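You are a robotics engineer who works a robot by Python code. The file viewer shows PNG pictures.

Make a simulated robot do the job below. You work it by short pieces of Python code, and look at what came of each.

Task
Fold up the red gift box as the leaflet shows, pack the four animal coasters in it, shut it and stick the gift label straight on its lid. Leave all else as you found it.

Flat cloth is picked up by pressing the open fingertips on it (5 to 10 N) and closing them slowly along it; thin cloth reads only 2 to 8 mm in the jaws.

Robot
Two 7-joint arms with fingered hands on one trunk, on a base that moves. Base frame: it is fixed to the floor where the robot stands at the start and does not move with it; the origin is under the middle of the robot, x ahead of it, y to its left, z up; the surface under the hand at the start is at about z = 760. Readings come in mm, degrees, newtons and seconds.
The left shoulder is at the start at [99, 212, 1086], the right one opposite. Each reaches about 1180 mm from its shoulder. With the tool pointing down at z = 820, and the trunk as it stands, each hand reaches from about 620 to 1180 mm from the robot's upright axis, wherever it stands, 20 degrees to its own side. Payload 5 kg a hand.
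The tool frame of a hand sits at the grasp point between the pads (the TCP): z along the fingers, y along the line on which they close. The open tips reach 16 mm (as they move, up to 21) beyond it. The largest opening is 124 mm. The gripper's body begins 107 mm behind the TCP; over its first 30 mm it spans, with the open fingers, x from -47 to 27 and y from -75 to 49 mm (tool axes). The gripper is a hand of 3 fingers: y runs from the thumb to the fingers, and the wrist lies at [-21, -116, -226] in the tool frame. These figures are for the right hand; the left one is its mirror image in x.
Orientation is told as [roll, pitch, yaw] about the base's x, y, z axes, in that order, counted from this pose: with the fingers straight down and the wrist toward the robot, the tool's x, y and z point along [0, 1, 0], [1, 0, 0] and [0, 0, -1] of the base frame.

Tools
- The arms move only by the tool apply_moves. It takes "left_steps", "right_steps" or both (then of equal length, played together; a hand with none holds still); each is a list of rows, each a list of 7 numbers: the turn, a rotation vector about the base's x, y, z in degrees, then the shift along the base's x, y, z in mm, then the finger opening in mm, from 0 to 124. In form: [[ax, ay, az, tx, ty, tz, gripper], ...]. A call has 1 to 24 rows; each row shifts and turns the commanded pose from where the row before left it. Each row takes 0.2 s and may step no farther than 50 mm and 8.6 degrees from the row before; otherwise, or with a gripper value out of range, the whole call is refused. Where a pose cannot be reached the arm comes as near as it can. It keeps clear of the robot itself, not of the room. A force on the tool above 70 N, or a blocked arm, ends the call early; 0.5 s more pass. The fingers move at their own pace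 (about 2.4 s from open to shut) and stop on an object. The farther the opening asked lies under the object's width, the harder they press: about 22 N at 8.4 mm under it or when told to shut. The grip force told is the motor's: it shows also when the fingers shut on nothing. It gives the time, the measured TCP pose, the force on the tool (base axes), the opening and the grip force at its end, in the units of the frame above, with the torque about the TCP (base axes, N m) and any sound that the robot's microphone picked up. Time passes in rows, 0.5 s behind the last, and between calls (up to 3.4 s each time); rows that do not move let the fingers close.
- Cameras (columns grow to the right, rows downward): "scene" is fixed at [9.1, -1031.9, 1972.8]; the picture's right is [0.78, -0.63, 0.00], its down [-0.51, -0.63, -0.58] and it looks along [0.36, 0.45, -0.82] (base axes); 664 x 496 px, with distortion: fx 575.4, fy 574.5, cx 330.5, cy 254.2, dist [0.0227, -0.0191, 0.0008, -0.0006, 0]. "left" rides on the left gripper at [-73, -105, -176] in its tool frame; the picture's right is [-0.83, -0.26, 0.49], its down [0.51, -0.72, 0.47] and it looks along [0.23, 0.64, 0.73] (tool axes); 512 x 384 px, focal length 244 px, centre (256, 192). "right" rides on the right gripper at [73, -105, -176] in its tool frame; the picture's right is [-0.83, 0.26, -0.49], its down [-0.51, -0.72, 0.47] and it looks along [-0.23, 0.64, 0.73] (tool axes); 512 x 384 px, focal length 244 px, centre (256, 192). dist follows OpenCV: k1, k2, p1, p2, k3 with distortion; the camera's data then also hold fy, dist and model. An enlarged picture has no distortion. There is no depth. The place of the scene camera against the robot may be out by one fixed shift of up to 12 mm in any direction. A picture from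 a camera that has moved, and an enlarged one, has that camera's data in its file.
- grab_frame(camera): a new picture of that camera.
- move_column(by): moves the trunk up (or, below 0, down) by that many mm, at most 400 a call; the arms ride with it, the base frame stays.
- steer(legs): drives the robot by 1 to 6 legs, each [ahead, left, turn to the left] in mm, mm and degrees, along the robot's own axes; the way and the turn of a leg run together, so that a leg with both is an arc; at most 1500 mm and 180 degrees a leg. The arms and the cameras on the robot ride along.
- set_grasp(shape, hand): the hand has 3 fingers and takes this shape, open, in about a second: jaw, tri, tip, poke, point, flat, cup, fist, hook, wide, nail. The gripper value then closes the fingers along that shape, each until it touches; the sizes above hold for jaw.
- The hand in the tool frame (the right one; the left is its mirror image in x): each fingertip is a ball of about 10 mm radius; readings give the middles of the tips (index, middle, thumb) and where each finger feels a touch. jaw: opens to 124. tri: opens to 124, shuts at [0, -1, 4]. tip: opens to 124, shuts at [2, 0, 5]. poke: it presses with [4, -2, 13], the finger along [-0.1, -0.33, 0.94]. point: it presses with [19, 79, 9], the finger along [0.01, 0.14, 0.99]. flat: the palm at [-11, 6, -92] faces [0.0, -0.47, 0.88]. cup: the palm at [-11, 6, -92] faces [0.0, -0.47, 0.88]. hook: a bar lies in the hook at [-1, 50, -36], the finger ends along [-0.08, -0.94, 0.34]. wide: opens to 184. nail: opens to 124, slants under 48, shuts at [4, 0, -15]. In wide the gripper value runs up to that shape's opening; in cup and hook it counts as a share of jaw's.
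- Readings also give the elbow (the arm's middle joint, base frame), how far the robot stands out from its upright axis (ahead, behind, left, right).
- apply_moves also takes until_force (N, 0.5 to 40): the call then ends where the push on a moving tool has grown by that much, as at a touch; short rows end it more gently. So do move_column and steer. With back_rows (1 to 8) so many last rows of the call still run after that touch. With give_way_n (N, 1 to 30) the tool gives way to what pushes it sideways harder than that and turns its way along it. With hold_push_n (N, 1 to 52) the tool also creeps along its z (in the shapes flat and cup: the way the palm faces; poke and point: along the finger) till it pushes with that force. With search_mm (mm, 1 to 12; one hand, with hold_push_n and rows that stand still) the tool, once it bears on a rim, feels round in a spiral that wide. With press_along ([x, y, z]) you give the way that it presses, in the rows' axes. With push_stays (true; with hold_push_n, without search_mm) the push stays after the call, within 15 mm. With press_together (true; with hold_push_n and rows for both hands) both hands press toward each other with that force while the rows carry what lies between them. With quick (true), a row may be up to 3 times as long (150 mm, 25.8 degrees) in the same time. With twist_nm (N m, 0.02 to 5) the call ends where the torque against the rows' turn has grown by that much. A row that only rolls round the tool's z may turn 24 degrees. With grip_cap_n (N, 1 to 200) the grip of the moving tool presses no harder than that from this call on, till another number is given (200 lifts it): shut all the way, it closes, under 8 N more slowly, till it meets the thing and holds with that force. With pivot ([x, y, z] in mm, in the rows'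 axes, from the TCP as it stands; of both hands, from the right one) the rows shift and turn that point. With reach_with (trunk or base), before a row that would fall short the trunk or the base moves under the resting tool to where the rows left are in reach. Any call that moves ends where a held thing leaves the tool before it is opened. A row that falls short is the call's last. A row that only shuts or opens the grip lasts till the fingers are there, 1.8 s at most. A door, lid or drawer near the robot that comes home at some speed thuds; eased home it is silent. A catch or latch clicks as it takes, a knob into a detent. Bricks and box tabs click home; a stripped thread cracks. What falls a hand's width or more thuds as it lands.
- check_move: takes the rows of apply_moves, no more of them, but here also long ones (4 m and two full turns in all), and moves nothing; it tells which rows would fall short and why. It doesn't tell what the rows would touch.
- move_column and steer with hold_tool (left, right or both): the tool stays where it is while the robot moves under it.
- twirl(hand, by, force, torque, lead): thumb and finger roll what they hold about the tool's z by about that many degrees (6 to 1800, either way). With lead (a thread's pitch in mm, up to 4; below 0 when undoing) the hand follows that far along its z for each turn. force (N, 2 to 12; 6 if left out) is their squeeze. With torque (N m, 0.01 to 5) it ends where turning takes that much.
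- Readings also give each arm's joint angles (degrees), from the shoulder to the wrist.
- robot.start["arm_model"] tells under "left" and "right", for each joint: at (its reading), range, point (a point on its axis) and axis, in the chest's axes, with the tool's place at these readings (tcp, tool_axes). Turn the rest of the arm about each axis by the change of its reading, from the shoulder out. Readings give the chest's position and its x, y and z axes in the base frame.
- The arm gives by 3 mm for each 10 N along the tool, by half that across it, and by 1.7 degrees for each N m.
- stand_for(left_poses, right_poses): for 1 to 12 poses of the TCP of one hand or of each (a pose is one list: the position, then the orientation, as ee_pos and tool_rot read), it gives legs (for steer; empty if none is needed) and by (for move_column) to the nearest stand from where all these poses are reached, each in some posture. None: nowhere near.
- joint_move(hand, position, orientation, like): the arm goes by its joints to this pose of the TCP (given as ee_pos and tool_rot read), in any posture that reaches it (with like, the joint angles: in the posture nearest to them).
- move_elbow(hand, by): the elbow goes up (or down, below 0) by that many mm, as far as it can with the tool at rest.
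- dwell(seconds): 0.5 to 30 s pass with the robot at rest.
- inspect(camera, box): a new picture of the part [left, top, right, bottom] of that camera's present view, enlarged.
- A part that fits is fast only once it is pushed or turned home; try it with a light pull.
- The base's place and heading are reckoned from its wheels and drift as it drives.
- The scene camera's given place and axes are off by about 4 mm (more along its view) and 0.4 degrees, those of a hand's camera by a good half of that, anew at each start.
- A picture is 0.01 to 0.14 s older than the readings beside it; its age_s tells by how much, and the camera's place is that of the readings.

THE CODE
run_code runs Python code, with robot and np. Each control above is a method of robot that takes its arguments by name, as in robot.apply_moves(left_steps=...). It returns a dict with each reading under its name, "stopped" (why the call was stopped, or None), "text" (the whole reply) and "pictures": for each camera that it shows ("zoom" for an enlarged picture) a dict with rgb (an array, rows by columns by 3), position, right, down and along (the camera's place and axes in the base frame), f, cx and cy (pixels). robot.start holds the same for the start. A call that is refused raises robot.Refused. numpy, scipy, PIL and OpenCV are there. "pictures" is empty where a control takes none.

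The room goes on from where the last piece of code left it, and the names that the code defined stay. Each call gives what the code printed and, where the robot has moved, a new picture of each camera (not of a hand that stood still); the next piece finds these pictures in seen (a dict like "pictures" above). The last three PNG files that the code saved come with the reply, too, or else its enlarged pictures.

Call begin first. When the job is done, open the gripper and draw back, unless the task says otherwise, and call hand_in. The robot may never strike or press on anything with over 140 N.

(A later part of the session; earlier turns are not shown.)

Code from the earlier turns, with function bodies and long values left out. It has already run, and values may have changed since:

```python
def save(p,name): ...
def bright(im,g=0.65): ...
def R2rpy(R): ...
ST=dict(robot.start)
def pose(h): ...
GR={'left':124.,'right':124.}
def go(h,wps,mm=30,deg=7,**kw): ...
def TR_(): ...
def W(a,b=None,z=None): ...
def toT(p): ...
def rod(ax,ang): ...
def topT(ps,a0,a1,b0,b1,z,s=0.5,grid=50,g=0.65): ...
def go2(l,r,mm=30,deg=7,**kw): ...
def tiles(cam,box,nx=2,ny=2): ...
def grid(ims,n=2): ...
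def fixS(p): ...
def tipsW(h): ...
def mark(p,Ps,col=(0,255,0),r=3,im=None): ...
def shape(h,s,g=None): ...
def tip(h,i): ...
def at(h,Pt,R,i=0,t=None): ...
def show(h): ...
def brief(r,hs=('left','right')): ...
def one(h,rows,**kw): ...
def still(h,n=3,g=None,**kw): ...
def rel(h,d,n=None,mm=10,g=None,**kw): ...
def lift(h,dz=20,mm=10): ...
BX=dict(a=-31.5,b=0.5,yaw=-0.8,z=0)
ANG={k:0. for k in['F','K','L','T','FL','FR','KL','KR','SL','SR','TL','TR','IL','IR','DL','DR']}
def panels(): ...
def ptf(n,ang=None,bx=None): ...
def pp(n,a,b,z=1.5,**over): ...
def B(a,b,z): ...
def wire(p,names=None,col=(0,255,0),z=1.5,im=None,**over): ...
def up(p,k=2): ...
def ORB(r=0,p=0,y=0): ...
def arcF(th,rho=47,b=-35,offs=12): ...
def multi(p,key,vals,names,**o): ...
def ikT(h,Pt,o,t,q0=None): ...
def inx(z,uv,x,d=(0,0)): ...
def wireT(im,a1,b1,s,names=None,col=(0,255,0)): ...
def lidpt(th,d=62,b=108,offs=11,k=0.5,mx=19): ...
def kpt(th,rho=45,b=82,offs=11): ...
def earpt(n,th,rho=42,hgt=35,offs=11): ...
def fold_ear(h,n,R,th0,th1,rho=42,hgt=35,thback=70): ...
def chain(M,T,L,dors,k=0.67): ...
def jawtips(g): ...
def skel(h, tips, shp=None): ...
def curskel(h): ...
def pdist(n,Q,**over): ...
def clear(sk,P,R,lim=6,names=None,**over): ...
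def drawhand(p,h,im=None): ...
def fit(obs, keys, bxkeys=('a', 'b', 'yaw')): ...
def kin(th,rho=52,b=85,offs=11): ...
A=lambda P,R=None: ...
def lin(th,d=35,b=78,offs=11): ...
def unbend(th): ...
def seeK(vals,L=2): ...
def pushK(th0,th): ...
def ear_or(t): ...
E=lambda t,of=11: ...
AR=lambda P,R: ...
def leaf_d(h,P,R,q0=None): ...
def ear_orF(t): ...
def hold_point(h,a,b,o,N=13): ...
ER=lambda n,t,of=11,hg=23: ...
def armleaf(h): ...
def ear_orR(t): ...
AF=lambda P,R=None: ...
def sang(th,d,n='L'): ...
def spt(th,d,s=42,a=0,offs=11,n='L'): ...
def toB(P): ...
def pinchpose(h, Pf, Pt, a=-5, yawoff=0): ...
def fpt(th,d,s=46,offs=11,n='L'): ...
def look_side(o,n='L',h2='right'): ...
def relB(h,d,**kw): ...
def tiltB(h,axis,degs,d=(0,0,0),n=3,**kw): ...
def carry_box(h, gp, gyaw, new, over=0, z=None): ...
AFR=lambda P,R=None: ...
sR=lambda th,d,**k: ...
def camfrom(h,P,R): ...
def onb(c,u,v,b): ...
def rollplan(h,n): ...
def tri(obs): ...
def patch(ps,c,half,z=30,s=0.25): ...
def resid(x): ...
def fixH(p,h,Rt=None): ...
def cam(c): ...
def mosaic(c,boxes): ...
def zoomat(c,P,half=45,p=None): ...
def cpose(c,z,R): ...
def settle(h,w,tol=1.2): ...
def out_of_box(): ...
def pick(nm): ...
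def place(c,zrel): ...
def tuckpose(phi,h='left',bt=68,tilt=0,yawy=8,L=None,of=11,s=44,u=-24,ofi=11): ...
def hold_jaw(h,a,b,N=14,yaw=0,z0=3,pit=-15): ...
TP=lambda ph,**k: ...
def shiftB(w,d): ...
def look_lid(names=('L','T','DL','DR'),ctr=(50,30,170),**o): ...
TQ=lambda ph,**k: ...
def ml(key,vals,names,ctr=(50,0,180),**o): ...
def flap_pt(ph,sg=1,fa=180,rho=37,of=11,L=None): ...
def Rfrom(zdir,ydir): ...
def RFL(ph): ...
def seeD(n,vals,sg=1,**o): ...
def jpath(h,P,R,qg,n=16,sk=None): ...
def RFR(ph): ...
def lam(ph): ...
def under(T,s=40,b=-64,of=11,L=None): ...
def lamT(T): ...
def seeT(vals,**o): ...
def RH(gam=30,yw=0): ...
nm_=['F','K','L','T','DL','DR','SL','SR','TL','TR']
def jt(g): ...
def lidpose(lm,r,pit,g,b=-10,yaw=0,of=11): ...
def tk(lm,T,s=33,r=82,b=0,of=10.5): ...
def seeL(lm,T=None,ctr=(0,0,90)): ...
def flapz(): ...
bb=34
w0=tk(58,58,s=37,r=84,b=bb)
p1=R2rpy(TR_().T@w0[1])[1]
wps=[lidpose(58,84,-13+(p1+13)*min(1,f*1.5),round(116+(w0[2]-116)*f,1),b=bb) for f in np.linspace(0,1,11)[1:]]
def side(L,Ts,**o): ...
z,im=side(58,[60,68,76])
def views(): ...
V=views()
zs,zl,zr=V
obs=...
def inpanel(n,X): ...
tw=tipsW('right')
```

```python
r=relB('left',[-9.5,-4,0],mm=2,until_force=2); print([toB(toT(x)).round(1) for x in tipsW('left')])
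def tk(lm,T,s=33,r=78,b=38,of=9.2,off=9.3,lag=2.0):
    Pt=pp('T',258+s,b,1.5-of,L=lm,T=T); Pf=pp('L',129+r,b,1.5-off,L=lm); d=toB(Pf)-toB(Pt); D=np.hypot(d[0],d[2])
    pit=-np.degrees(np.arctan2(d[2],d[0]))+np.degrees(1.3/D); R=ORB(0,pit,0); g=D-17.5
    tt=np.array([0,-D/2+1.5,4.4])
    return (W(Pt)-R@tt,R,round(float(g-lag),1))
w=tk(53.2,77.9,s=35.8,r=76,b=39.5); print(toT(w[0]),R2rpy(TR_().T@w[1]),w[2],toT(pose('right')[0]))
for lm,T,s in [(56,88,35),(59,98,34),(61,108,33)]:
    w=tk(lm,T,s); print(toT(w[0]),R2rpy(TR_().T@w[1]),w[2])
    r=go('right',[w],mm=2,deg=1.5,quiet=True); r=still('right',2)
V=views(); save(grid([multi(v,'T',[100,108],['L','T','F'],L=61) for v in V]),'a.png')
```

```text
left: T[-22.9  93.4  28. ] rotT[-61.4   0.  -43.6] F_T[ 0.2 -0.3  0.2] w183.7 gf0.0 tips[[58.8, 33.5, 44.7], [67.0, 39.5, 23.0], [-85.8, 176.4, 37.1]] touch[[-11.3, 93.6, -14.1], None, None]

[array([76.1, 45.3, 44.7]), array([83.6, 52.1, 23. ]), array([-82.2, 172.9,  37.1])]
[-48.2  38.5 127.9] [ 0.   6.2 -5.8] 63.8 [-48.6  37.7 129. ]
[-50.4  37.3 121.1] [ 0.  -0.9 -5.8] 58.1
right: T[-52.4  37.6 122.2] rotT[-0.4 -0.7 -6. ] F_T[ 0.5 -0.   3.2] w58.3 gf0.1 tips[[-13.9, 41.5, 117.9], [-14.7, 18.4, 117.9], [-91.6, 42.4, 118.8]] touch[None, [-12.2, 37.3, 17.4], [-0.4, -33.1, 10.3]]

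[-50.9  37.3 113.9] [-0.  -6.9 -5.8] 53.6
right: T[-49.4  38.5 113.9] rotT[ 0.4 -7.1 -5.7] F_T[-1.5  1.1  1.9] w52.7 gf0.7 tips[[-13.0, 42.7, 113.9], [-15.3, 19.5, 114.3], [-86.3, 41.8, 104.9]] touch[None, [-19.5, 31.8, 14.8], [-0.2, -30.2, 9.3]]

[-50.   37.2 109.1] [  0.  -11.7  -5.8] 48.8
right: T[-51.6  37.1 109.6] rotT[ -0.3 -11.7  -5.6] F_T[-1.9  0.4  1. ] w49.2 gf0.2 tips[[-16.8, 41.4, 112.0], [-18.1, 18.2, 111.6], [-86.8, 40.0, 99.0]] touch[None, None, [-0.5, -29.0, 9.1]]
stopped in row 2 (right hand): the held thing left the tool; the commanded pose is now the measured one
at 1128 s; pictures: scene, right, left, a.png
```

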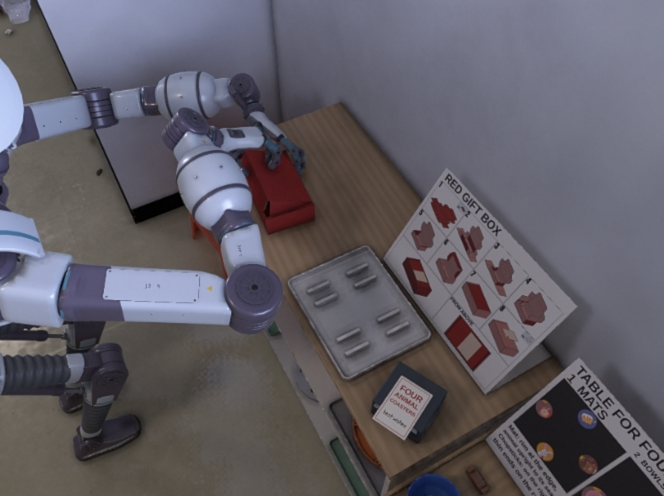

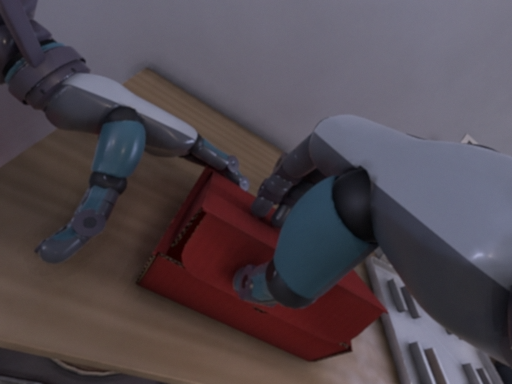

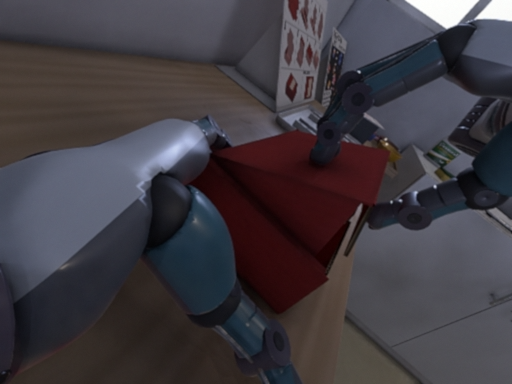

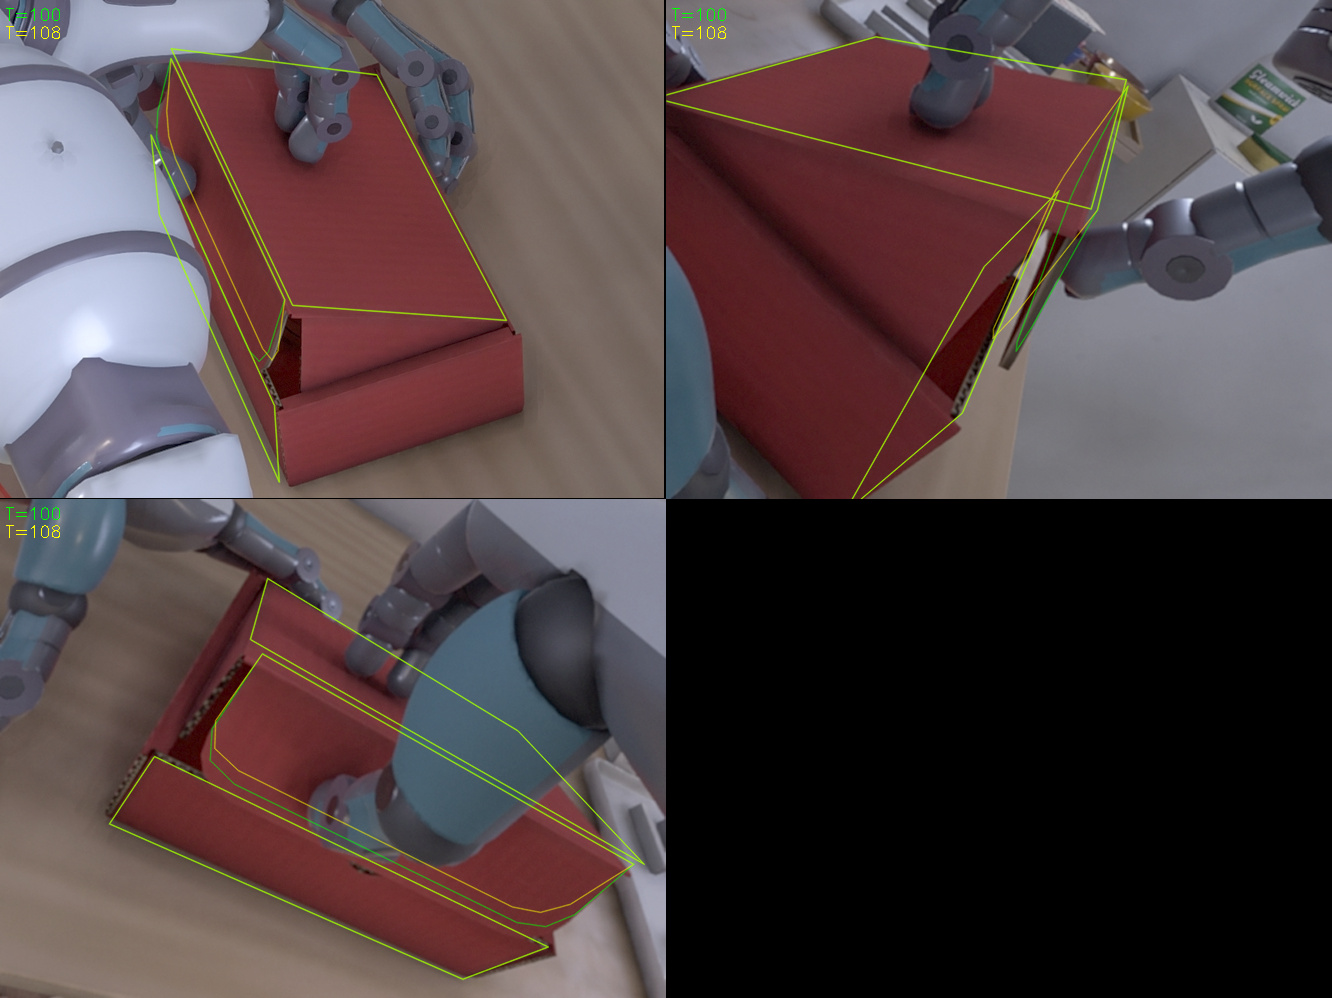

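```python
zs,zl,zr=V
obs=[(zs,'B',68,-109,522,409),(zs,'L',258,-98,290,316),(zs,'K',129,-104,515,331),(zs,'F',-129,-104,279,406),(zs,'B',-68,-109,291,484),
(zl,'T',313,73,1004-666,367),(zl,'F',-129,104,953-666,413),(zl,'L',258,-98,1126-666,95),(zl,'T',258,92,1058-666,236),
(zr,'F',-129,104,152,754-499),(zr,'L',258,98,247,652-499),(zr,'K',129,104,262,575-499),(zr,'L',258,-98,642,868-499),(zr,'F',-129,-104,553,938-499)]
ANG['L']=64;ANG['T']=98
fit(obs,['L','T','F'])
save(grid([wire(v,nm_) for v in V]),'a.png')
tw=tipsW('right'); print(inpanel('L',tw[0]),inpanel('L',tw[1]),inpanel('T',tw[2]),[toB(toT(x)).round(1) for x in tipsW('left')])
print(toB(pp('T',313,0,0)),toB(pp('T',313,0,3)),toB(pp('F',-129,0,3)),toB(pp('F',-129,0,0)))
```

```text
{'a': np.float64(-19.0), 'b': np.float64(-4.6), 'yaw': np.float64(-5.9), 'L': np.float64(64.5), 'T': np.float64(94.9), 'F': np.float64(92.8)} [ 0.7  1.8  0.5 -0.3  0.6 -1.2 -0.8 -0.8 -2.9  3.   1.2 -2.8  0.8 -2.  -4.5 -1.4  5.  -1.6  2.2 -0.9 -1.9  0.3 -1.1 -2.1 -4.8  1.9 -2.5  2.3]
[210.7  46.   -9. ] [209.5  22.8  -9.1] [286.6  37.4  -9.3] [array([73.8, 45.6, 45.3]), array([81.4, 52.6, 22.9]), array([-84.6, 173. ,  37.8])]
[-72.6   0.   71.1] [-69.8   0.   70. ] [-63.    0.   65.9] [-66.   -0.   66.1]
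at 1128 s; pictures: a.png
```

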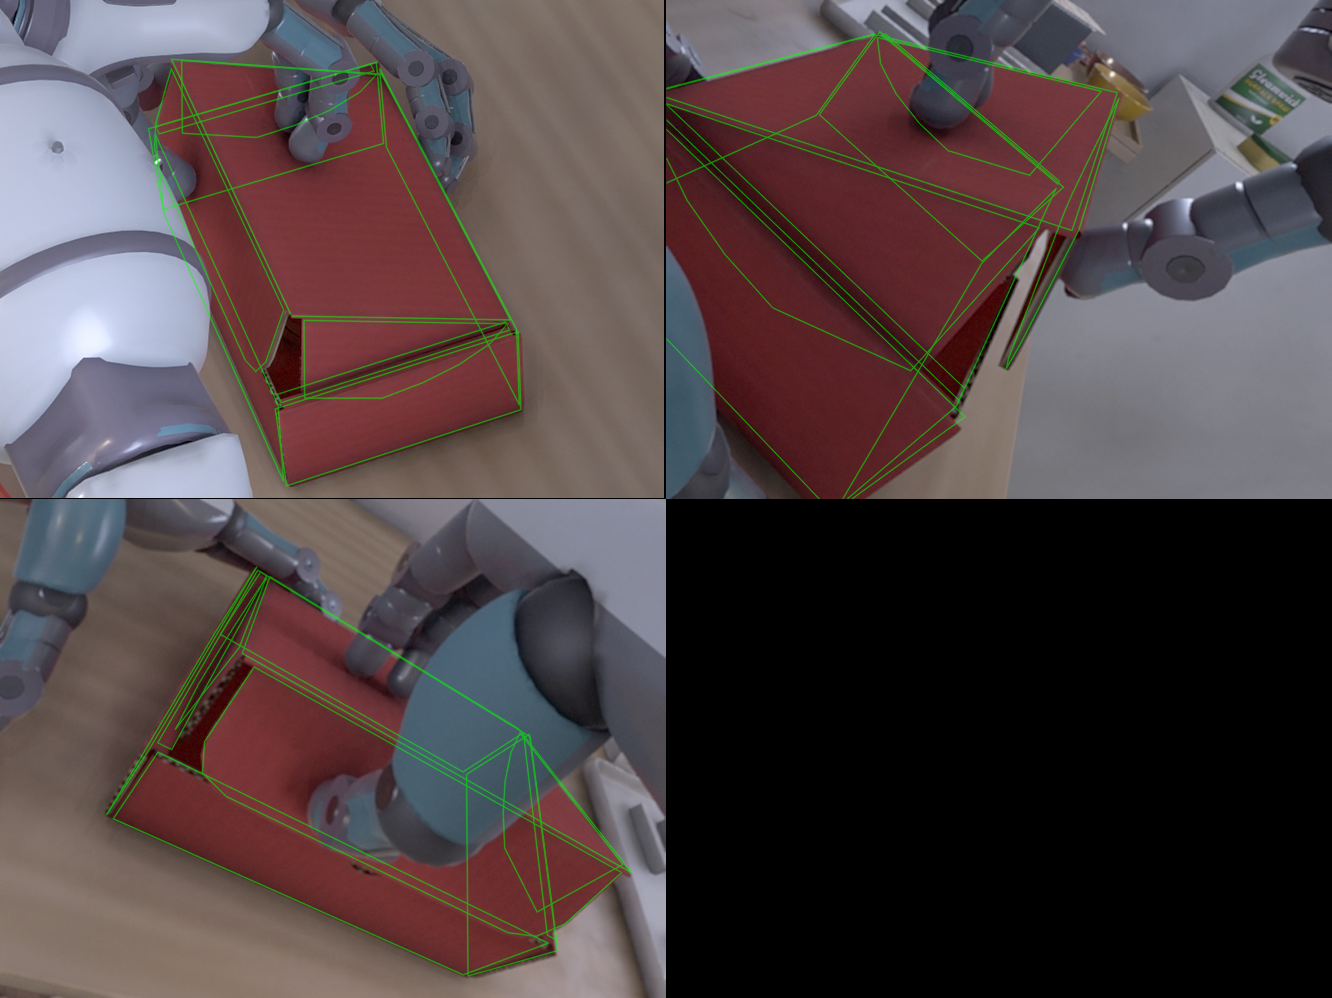

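```python
r=relB('right',[7,0,2.5],mm=1.5); 
print(ST['left_force'],ST['left_touch'])
V=views(); z2=up(zoomat('left',W(B(-62,50,75)),45),1.3)
save(grid([multi(v,'T',[100,108],['L','T','F'],L=62.5) for v in V]+[bright(z2['rgb'],0.55)]),'a.png')
```

```text
right: T[-45.5  36.8 110.3] rotT[ -0.4 -11.5  -5.6] F_T[-4.3  0.8  1.9] w50.4 gf0.1 tips[[-10.6, 41.1, 112.5], [-11.9, 17.9, 112.2], [-79.8, 40.1, 98.6]] touch[None, None, [0.0, -28.3, 8.2]]

[3.6, -1.8, -1.0] [[-10.7, 96.1, -14.9], None, None]
at 1129 s; pictures: scene, right, a.png
```

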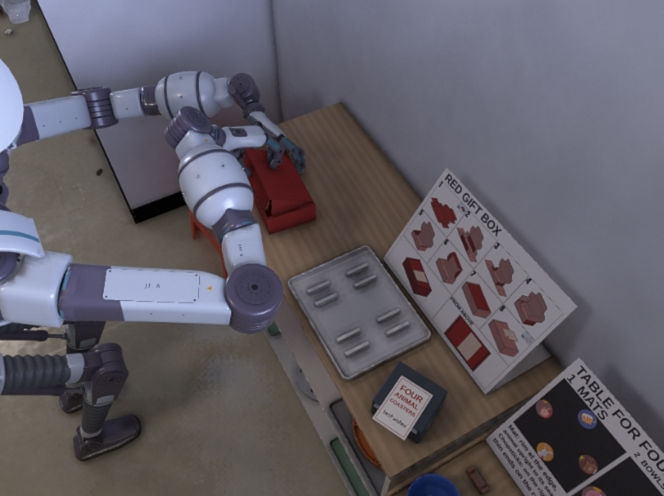

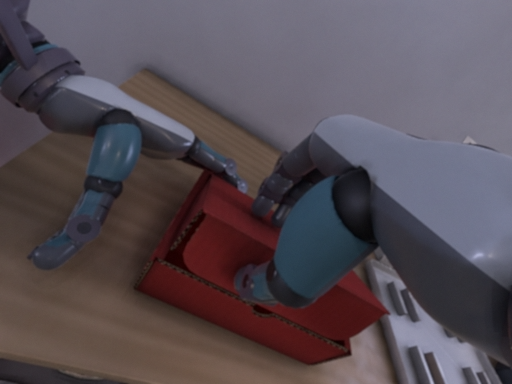

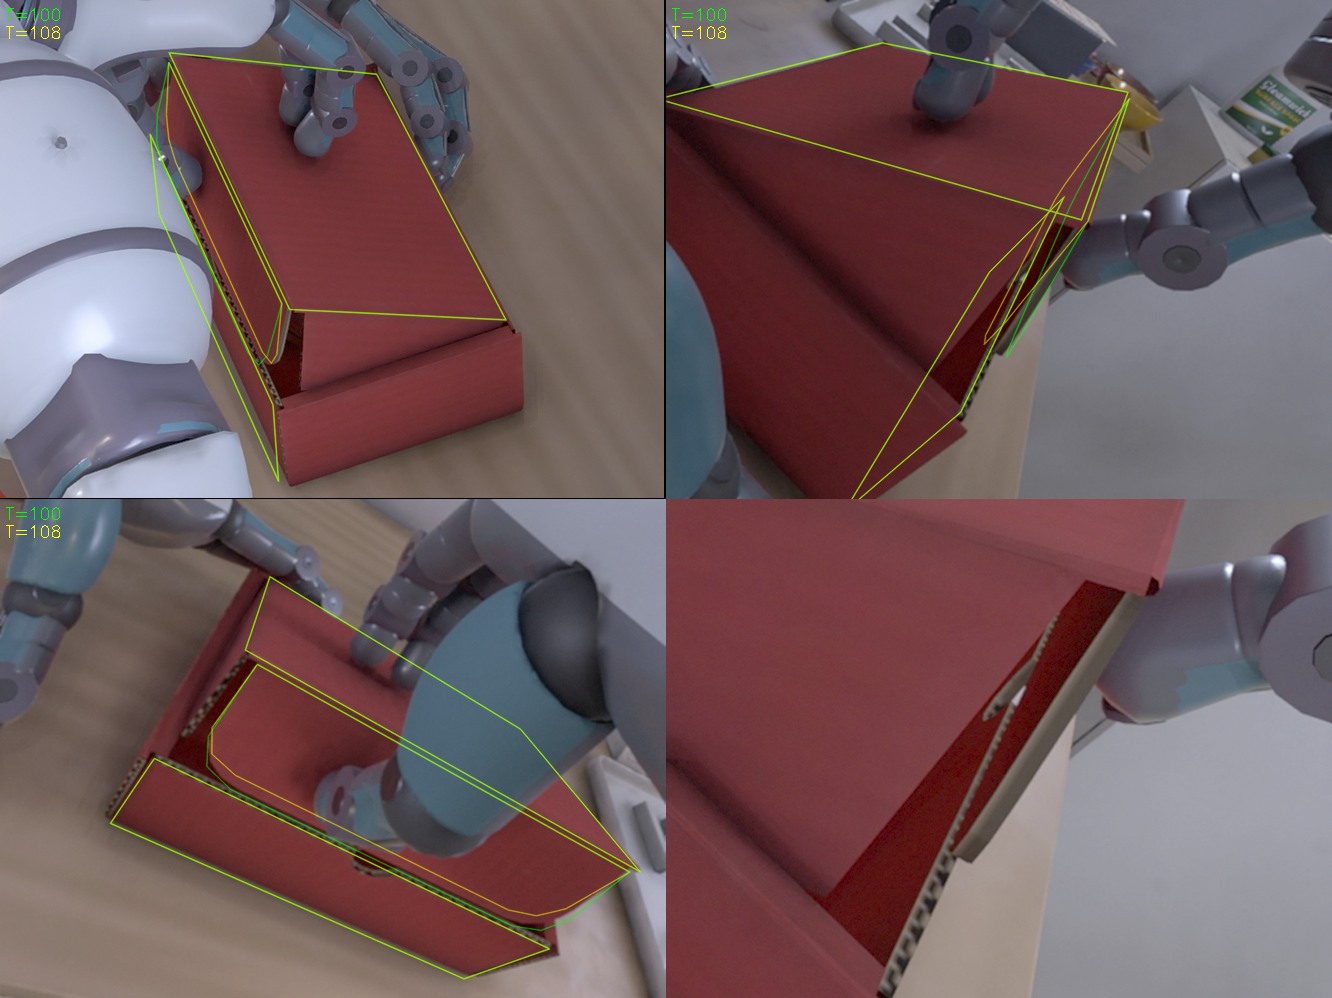

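```python
r=relB('right',[4.5,0,1.2],mm=1.5); 
V=views(); z2=up(zoomat('left',W(B(-62,50,75)),45),1.3); z3=zoomat('scene',W(B(-62,-70,75)),16); z4=up(zoomat('right',W(B(-62,70,70)),45),1.3)
save(grid([bright(z['rgb'],0.55) for z in (z3,z2,z4)]+[multi(V[2],'T',[100,108],['L','T','F'],L=62.5)]),'a.png')
```

```text
right: T[-41.1  36.1 112.4] rotT[ -0.3 -11.6  -5.5] F_T[-4.7 -0.3  1.1] w49.7 gf0.1 tips[[-6.3, 40.5, 114.7], [-7.5, 17.3, 114.3], [-74.2, 40.0, 100.9]] touch[None, None, [0.4, -26.5, 7.4]]
at 1131 s; pictures: scene, right, a.png
```

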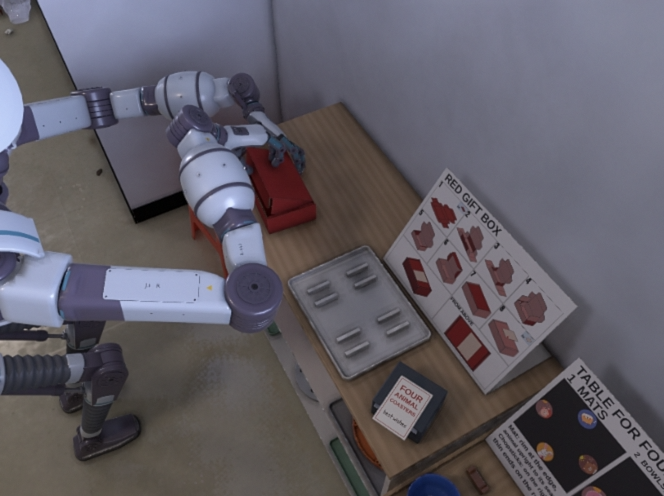

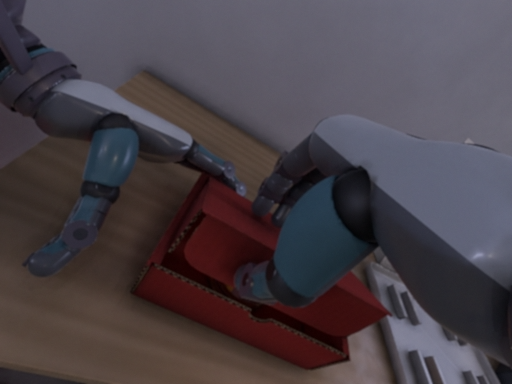

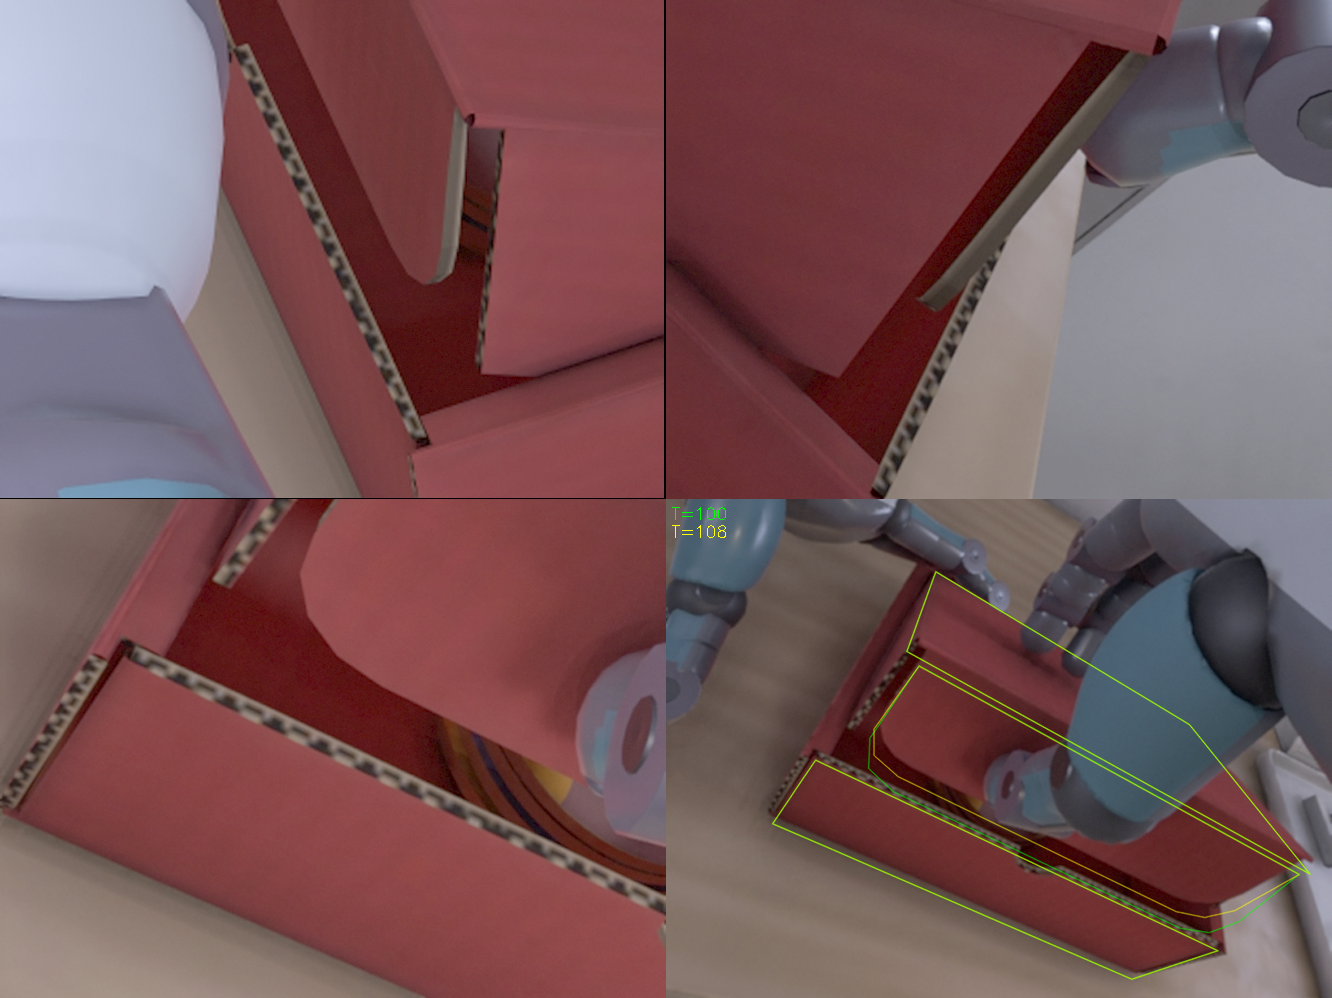

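```python
BX['a']=-17.5
def about_hinge(h,deg,d=(0,0,0),rot=True):
    P,R=pose(h); Rb,_=ptf('B'); ax=TR_()@Rb@np.array([0,-1.,0]); H=W(B(66,0,66)); Q=rod(ax,np.radians(deg))
    return (H+Q@(P-H)+TR_()@Rb@np.array(d,float), Q@R if rot else R)
r=go('right',[about_hinge('right',4.5,(-0.7,0,0))],mm=2.5,deg=1.5,until_force=5)
if not r['stopped']: r=go('right',[about_hinge('right',4.5,(-1,0,0))],mm=2.5,deg=1.5,until_force=5)
V=views(); z2=up(zoomat('left',W(B(-62,50,75)),45),1.3); z3=zoomat('scene',W(B(-62,-70,75)),16); z4=up(zoomat('right',W(B(-62,70,70)),45),1.3)
save(grid([bright(z['rgb'],0.55) for z in (z3,z2,z4)]+[multi(V[2],'T',[100,108],['L','T','F'],L=71)]),'a.png')
```

```text
right: T[-45.3  36.7 105.5] rotT[ -0.3 -16.   -5.6] F_T[-3.5  0.1  2.7] w50.2 gf0.1 tips[[-10.7, 41.0, 110.4], [-12.0, 17.8, 110.1], [-77.3, 39.3, 93.3]] touch[None, None, [-0.3, -25.4, 5.8]]

right: T[-47.3  36.5  97.4] rotT[ -0.3 -20.3  -5.7] F_T[-2.9  0.2  2.3] w50.1 gf0.1 tips[[-13.2, 40.9, 104.8], [-13.7, 18.1, 104.4], [-80.0, 40.6, 82.4]] touch[None, None, [0.5, -27.2, 6.6]]
at 1133 s; pictures: scene, right, a.png
```

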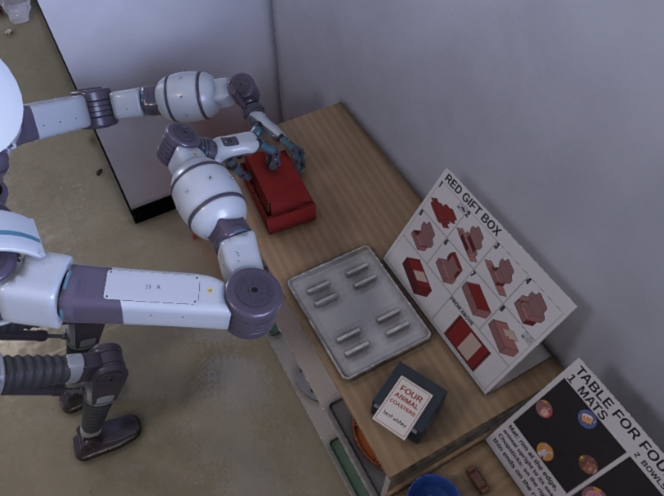

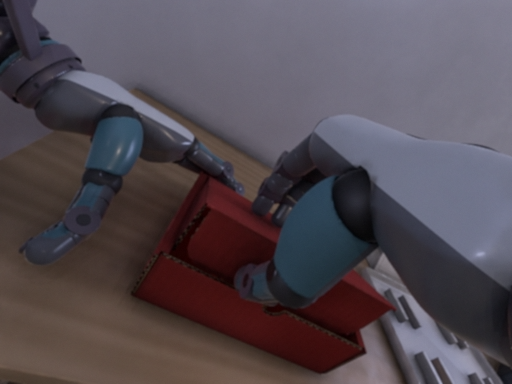

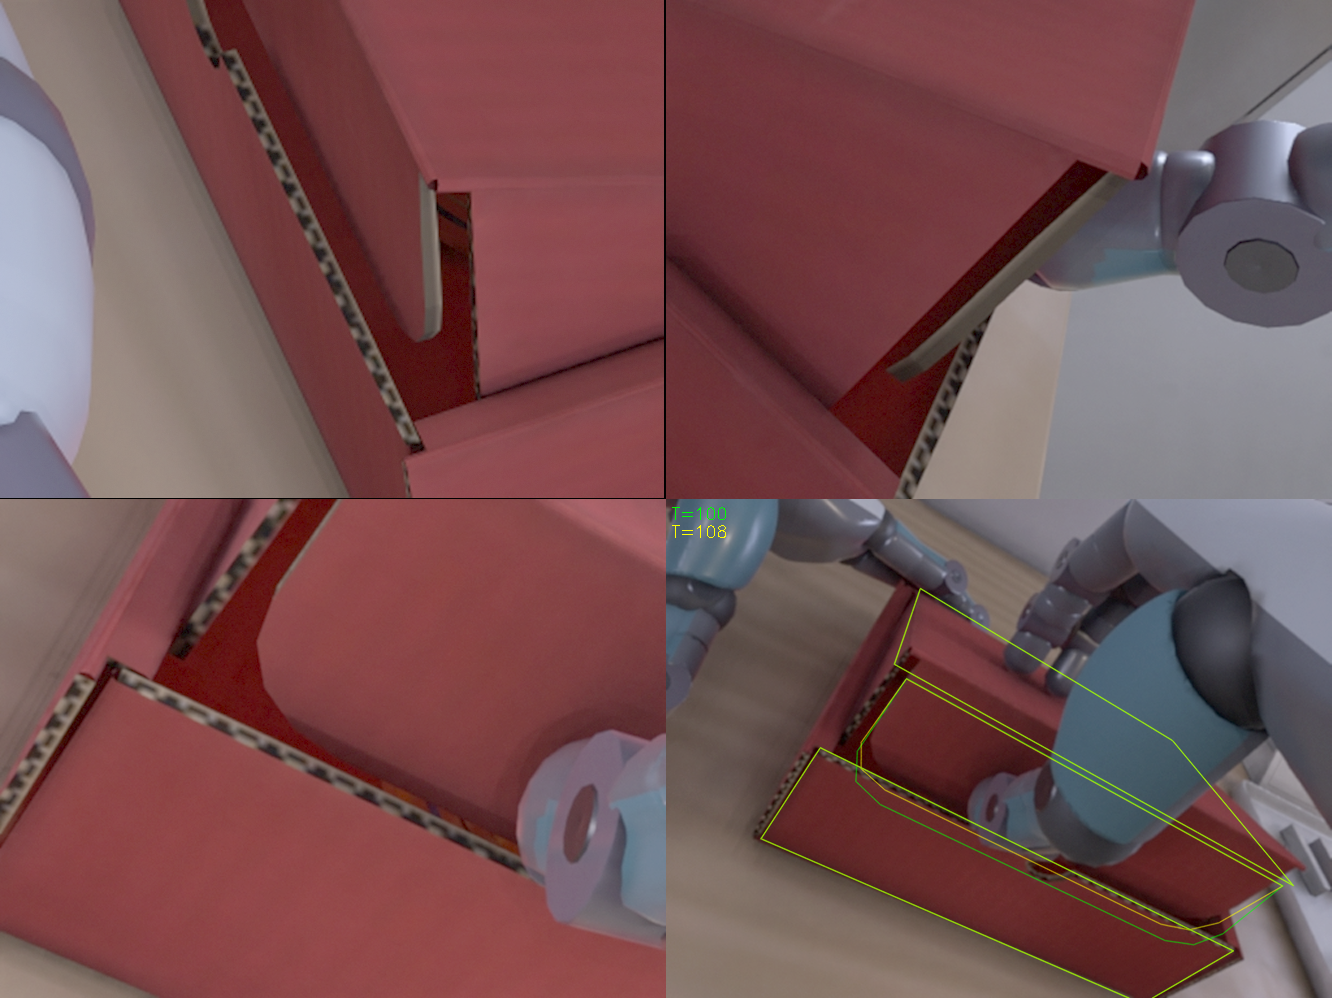

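```python
def about_tip(h,i,deg,d=(0,0,0)):
    P,R=pose(h); Rb,_=ptf('B'); ax=TR_()@Rb@np.array([0,1.,0]); H=tipsW(h)[i]; Q=rod(ax,np.radians(deg))
    return (H+Q@(P-H)+TR_()@Rb@np.array(d,float), Q@R)
r=go('right',[about_tip('right',2,8,(-3,0,0))],mm=2,deg=1.5,until_force=6)
z3=zoomat('scene',W(B(-62,-70,75)),16); i1=bright(z3['rgb'],0.55)
if not r['stopped']: r=go('right',[about_tip('right',2,2,(-13,0,1))],mm=2,deg=1.5,until_force=7)
print([toB(toT(x)).round(1) for x in tipsW('right')])
V=views(); z2=up(zoomat('left',W(B(-62,50,75)),45),1.3); z3=zoomat('scene',W(B(-62,-70,75)),16); z4=up(zoomat('right',W(B(-62,70,70)),45),1.3)
save(grid([i1]+[bright(z['rgb'],0.55) for z in (z3,z2)]+[multi(V[2],'L',[72,78],['L','F'])]),'a.png')
```

```text
right: T[-49.7  37.6  94.9] rotT[ -0.4 -13.1  -5.6] F_T[-2.5 -0.4  5.3] w49.0 gf0.0 tips[[-14.9, 41.9, 98.1], [-16.5, 18.8, 98.6], [-83.3, 40.3, 82.5]] touch[None, [-14.7, 32.3, 16.4], [-0.3, -28.4, 6.5]]

right: T[-59.2  38.2  93.4] rotT[ -0.3 -11.2  -5.7] F_T[1.1 0.2 1.4] w48.4 gf0.1 tips[[-24.3, 42.5, 95.5], [-27.4, 18.8, 95.0], [-90.5, 41.8, 84.3]] touch[None, [-11.5, 29.2, 16.8], None]

[array([-11.6,  46.1,  95.5]), array([-12.3,  22.2,  95. ]), array([-77.4,  38.6,  84.3])]
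at 1137 s; pictures: scene, right, a.png
```

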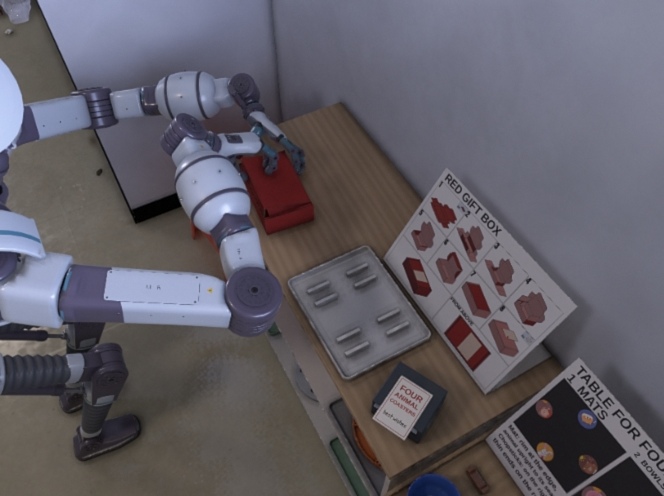

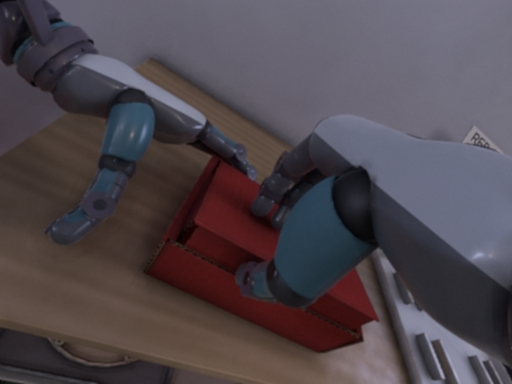

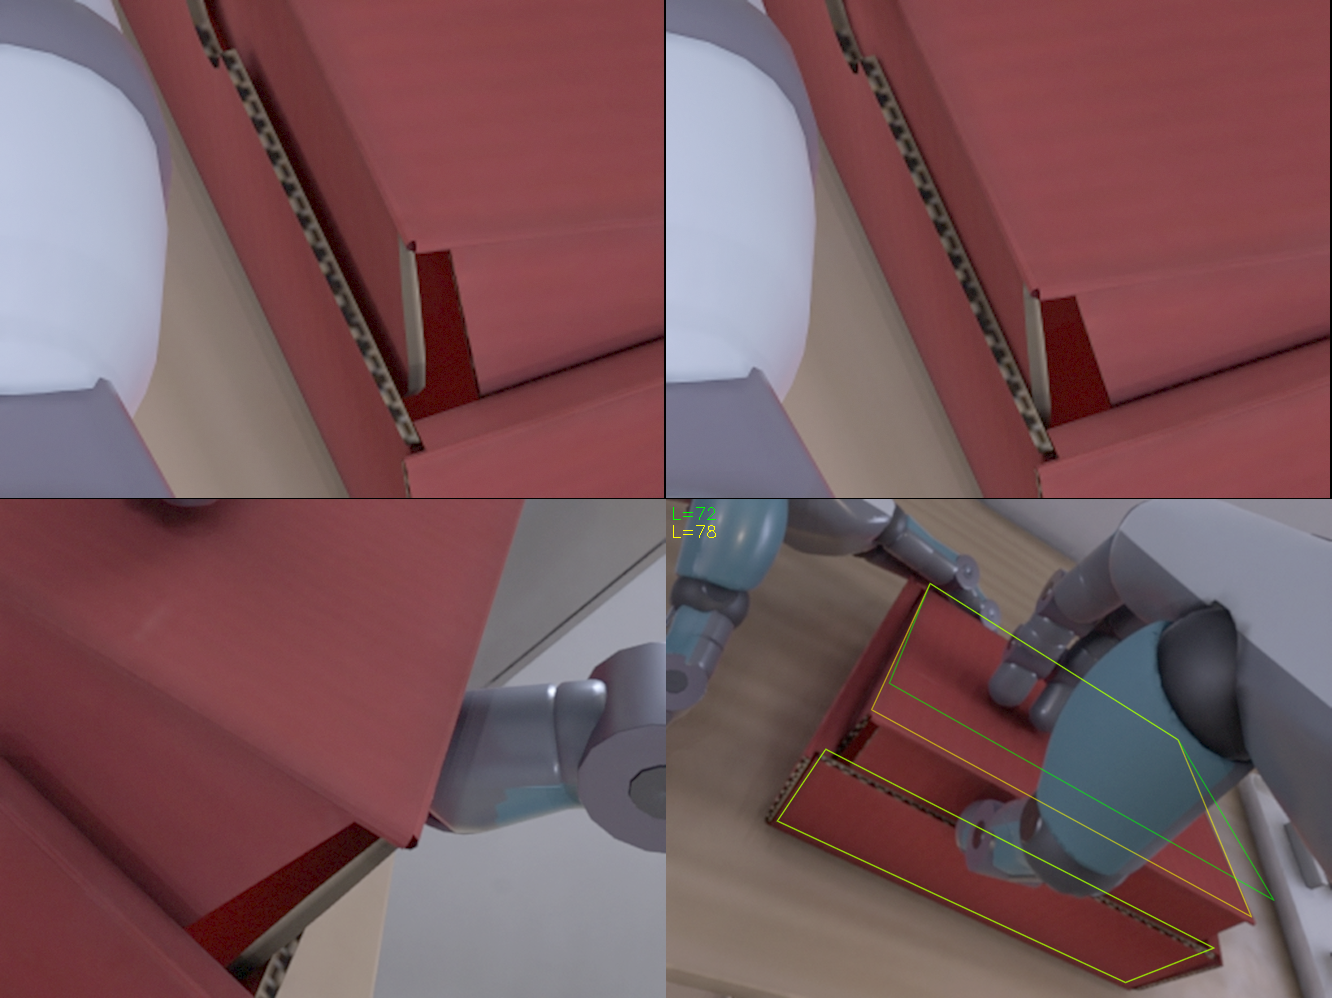

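```python
BX['a']=-21.5
P,R=pose('right')
wps=[(P-R[:,1]*d,R,48.8+2*d) for d in (4,8,12,16,20)]
r=go('right',wps,mm=10,quiet=True); r=still('right',2); print([toB(toT(x)).round(1) for x in tipsW('right')])
for i in range(4):
    r=relB('right',[-1.5,0,-4],mm=1.4,until_force=6); print([toB(toT(x)).round(1) for x in tipsW('right')])
    if r['stopped']: break
V=views(); z2=up(zoomat('left',W(B(-30,80,70)),70),1.3); z3=zoomat('scene',W(B(-30,-70,70)),24)
save(grid([bright(z['rgb'],0.55) for z in (z3,z2,V[0])]+[multi(V[2],'L',[85,90],['L','F'])]),'a.png')
```

```text
right: T[-79.7  39.8  88. ] rotT[ -0.2 -10.8  -5.7] F_T[ 0.4 -0.6 -0.9] w87.3 gf0.1 tips[[-24.9, 43.7, 93.7], [-26.5, 18.6, 93.4], [-132.8, 45.8, 75.5]] touchNone

[array([-8.4, 47.7, 93.7]), array([-7.4, 22.6, 93.4]), array([-115.9,   38.7,   75.5])]
right: T[-83.3  40.4  85.4] rotT[ -0.2 -11.3  -5.6] F_T[1.  0.5 3.6] w87.9 gf0.1 tips[[-28.6, 44.3, 91.6], [-29.1, 20.4, 92.8], [-136.4, 46.3, 72.4]] touch[None, [-12.7, 56.2, 16.8], None]

[array([-12.1,  47.9,  91.6]), array([-10.1,  24.1,  92.8]), array([-119.5,   38.8,   72.4])]
right: T[-83.4  41.6  82.6] rotT[ -0.3 -11.3  -5.7] F_T[2.2 0.8 4. ] w87.8 gf0.0 tips[[-28.7, 45.4, 88.8], [-30.1, 21.7, 89.0], [-136.5, 47.5, 69.6]] touch[None, [-13.2, 54.8, 16.1], None]

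[array([-12.4,  49. ,  88.8]), array([-11.3,  25.3,  89. ]), array([-119.7,   40.1,   69.6])]
right: T[-83.9  40.6  78.8] rotT[ -0.3 -11.3  -5.7] F_T[-1.3  0.2  5.1] w86.6 gf0.0 tips[[-29.2, 44.4, 85.0], [-33.4, 19.4, 84.1], [-136.9, 46.6, 65.8]] touch[None, [-11.6, 53.2, 16.1], None]

[array([-12.7,  48. ,  85. ]), array([-14.3,  22.7,  84.1]), array([-120.1,   39. ,   65.8])]
right: T[-85.8  41.9  74.4] rotT[ -0.3 -11.3  -5.8] F_T[0.1 0.8 3.7] w87.4 gf0.0 tips[[-31.1, 45.7, 80.6], [-32.8, 21.9, 79.8], [-138.9, 48.0, 61.4]] touch[None, [-12.5, 54.6, 16.6], None]

[array([-14.8,  49.1,  80.6]), array([-14. ,  25.3,  79.8]), array([-122.2,   40.3,   61.4])]
at 1144 s; pictures: scene, right, a.png
```

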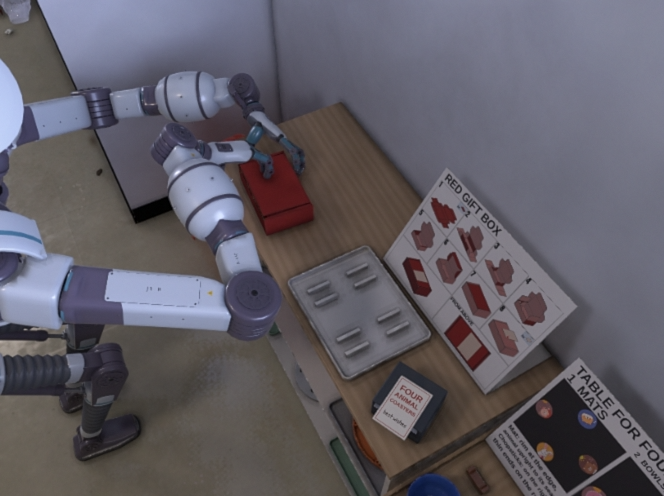

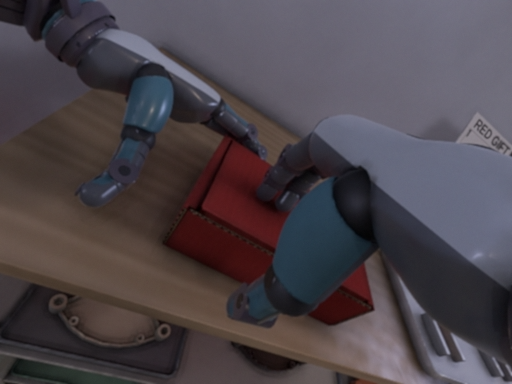

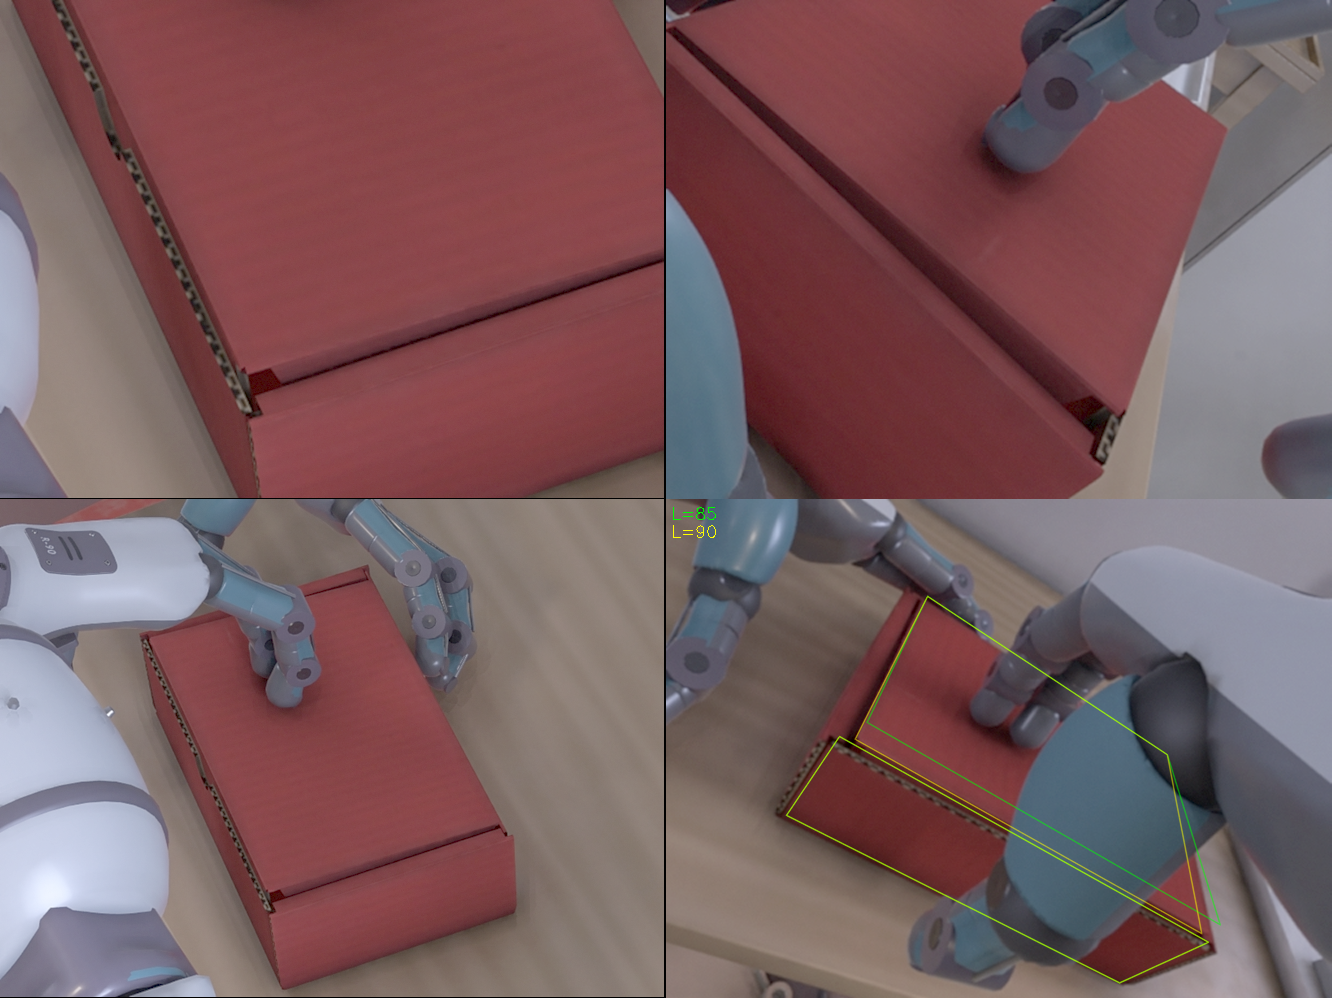

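```python
for i in range(5):
    r=relB('right',[0,0,-2],mm=0.7,until_force=6); print([toB(toT(x)).round(1) for x in tipsW('right')][:2])
    Fz=ST['right_force'][2]
    if r['stopped'] or Fz>9: break
def lidz():
    z2=up(zoomat('left',W(B(-30,80,70)),70),1.3); z3=zoomat('scene',W(B(-30,-70,70)),24); z4=up(zoomat('right',W(B(-50,70,60)),60),1.3)
    return grid([bright(z['rgb'],0.55) for z in (z3,z2,z4,zoomat('scene',W(B(0,-10,60)),45))])
save(lidz(),'a.png')
```

```text
right: T[-87.5  39.6  71.8] rotT[ -0.2 -11.3  -5.6] F_T[0.2 2.3 4. ] w87.5 gf0.0 tips[[-32.8, 43.6, 78.0], [-34.9, 18.4, 78.4], [-140.5, 45.5, 58.8]] touch[None, [-11.7, 55.1, 16.5], None]

[array([-16.2,  46.8,  78. ]), array([-15.7,  21.5,  78.4])]
right: T[-88.4  41.1  68.1] rotT[ -0.2 -11.1  -5.7] F_T[0.6 0.  3. ] w87.3 gf0.0 tips[[-33.7, 44.9, 74.1], [-37.0, 19.3, 74.2], [-141.5, 47.1, 55.3]] touch[None, [-11.0, 53.7, 15.9], None]

[array([-17.3,  48. ,  74.1]), array([-17.9,  22.2,  74.2])]
right: T[-86.5  40.5  68.7] rotT[ -0.3 -11.5  -5.6] F_T[-1.6 -1.   6.2] w86.9 gf0.1 tips[[-31.8, 44.5, 75.0], [-35.9, 19.8, 74.4], [-139.5, 46.4, 55.5]] touch[None, [-11.2, 52.9, 15.7], None]

[array([-15.3,  47.7,  75. ]), array([-16.8,  22.8,  74.4])]
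right: T[-86.6  39.8  67.9] rotT[ -0.3 -11.8  -5.9] F_T[-2.7 -2.2 11.1] w87.0 gf0.1 tips[[-31.9, 43.4, 74.5], [-36.1, 18.8, 73.9], [-139.5, 45.9, 54.4]] touch[None, [-12.1, 53.3, 16.1], None]

[array([-15.3,  46.7,  74.5]), array([-16.9,  21.8,  73.9])]
at 1148 s; pictures: scene, right, a.png
```

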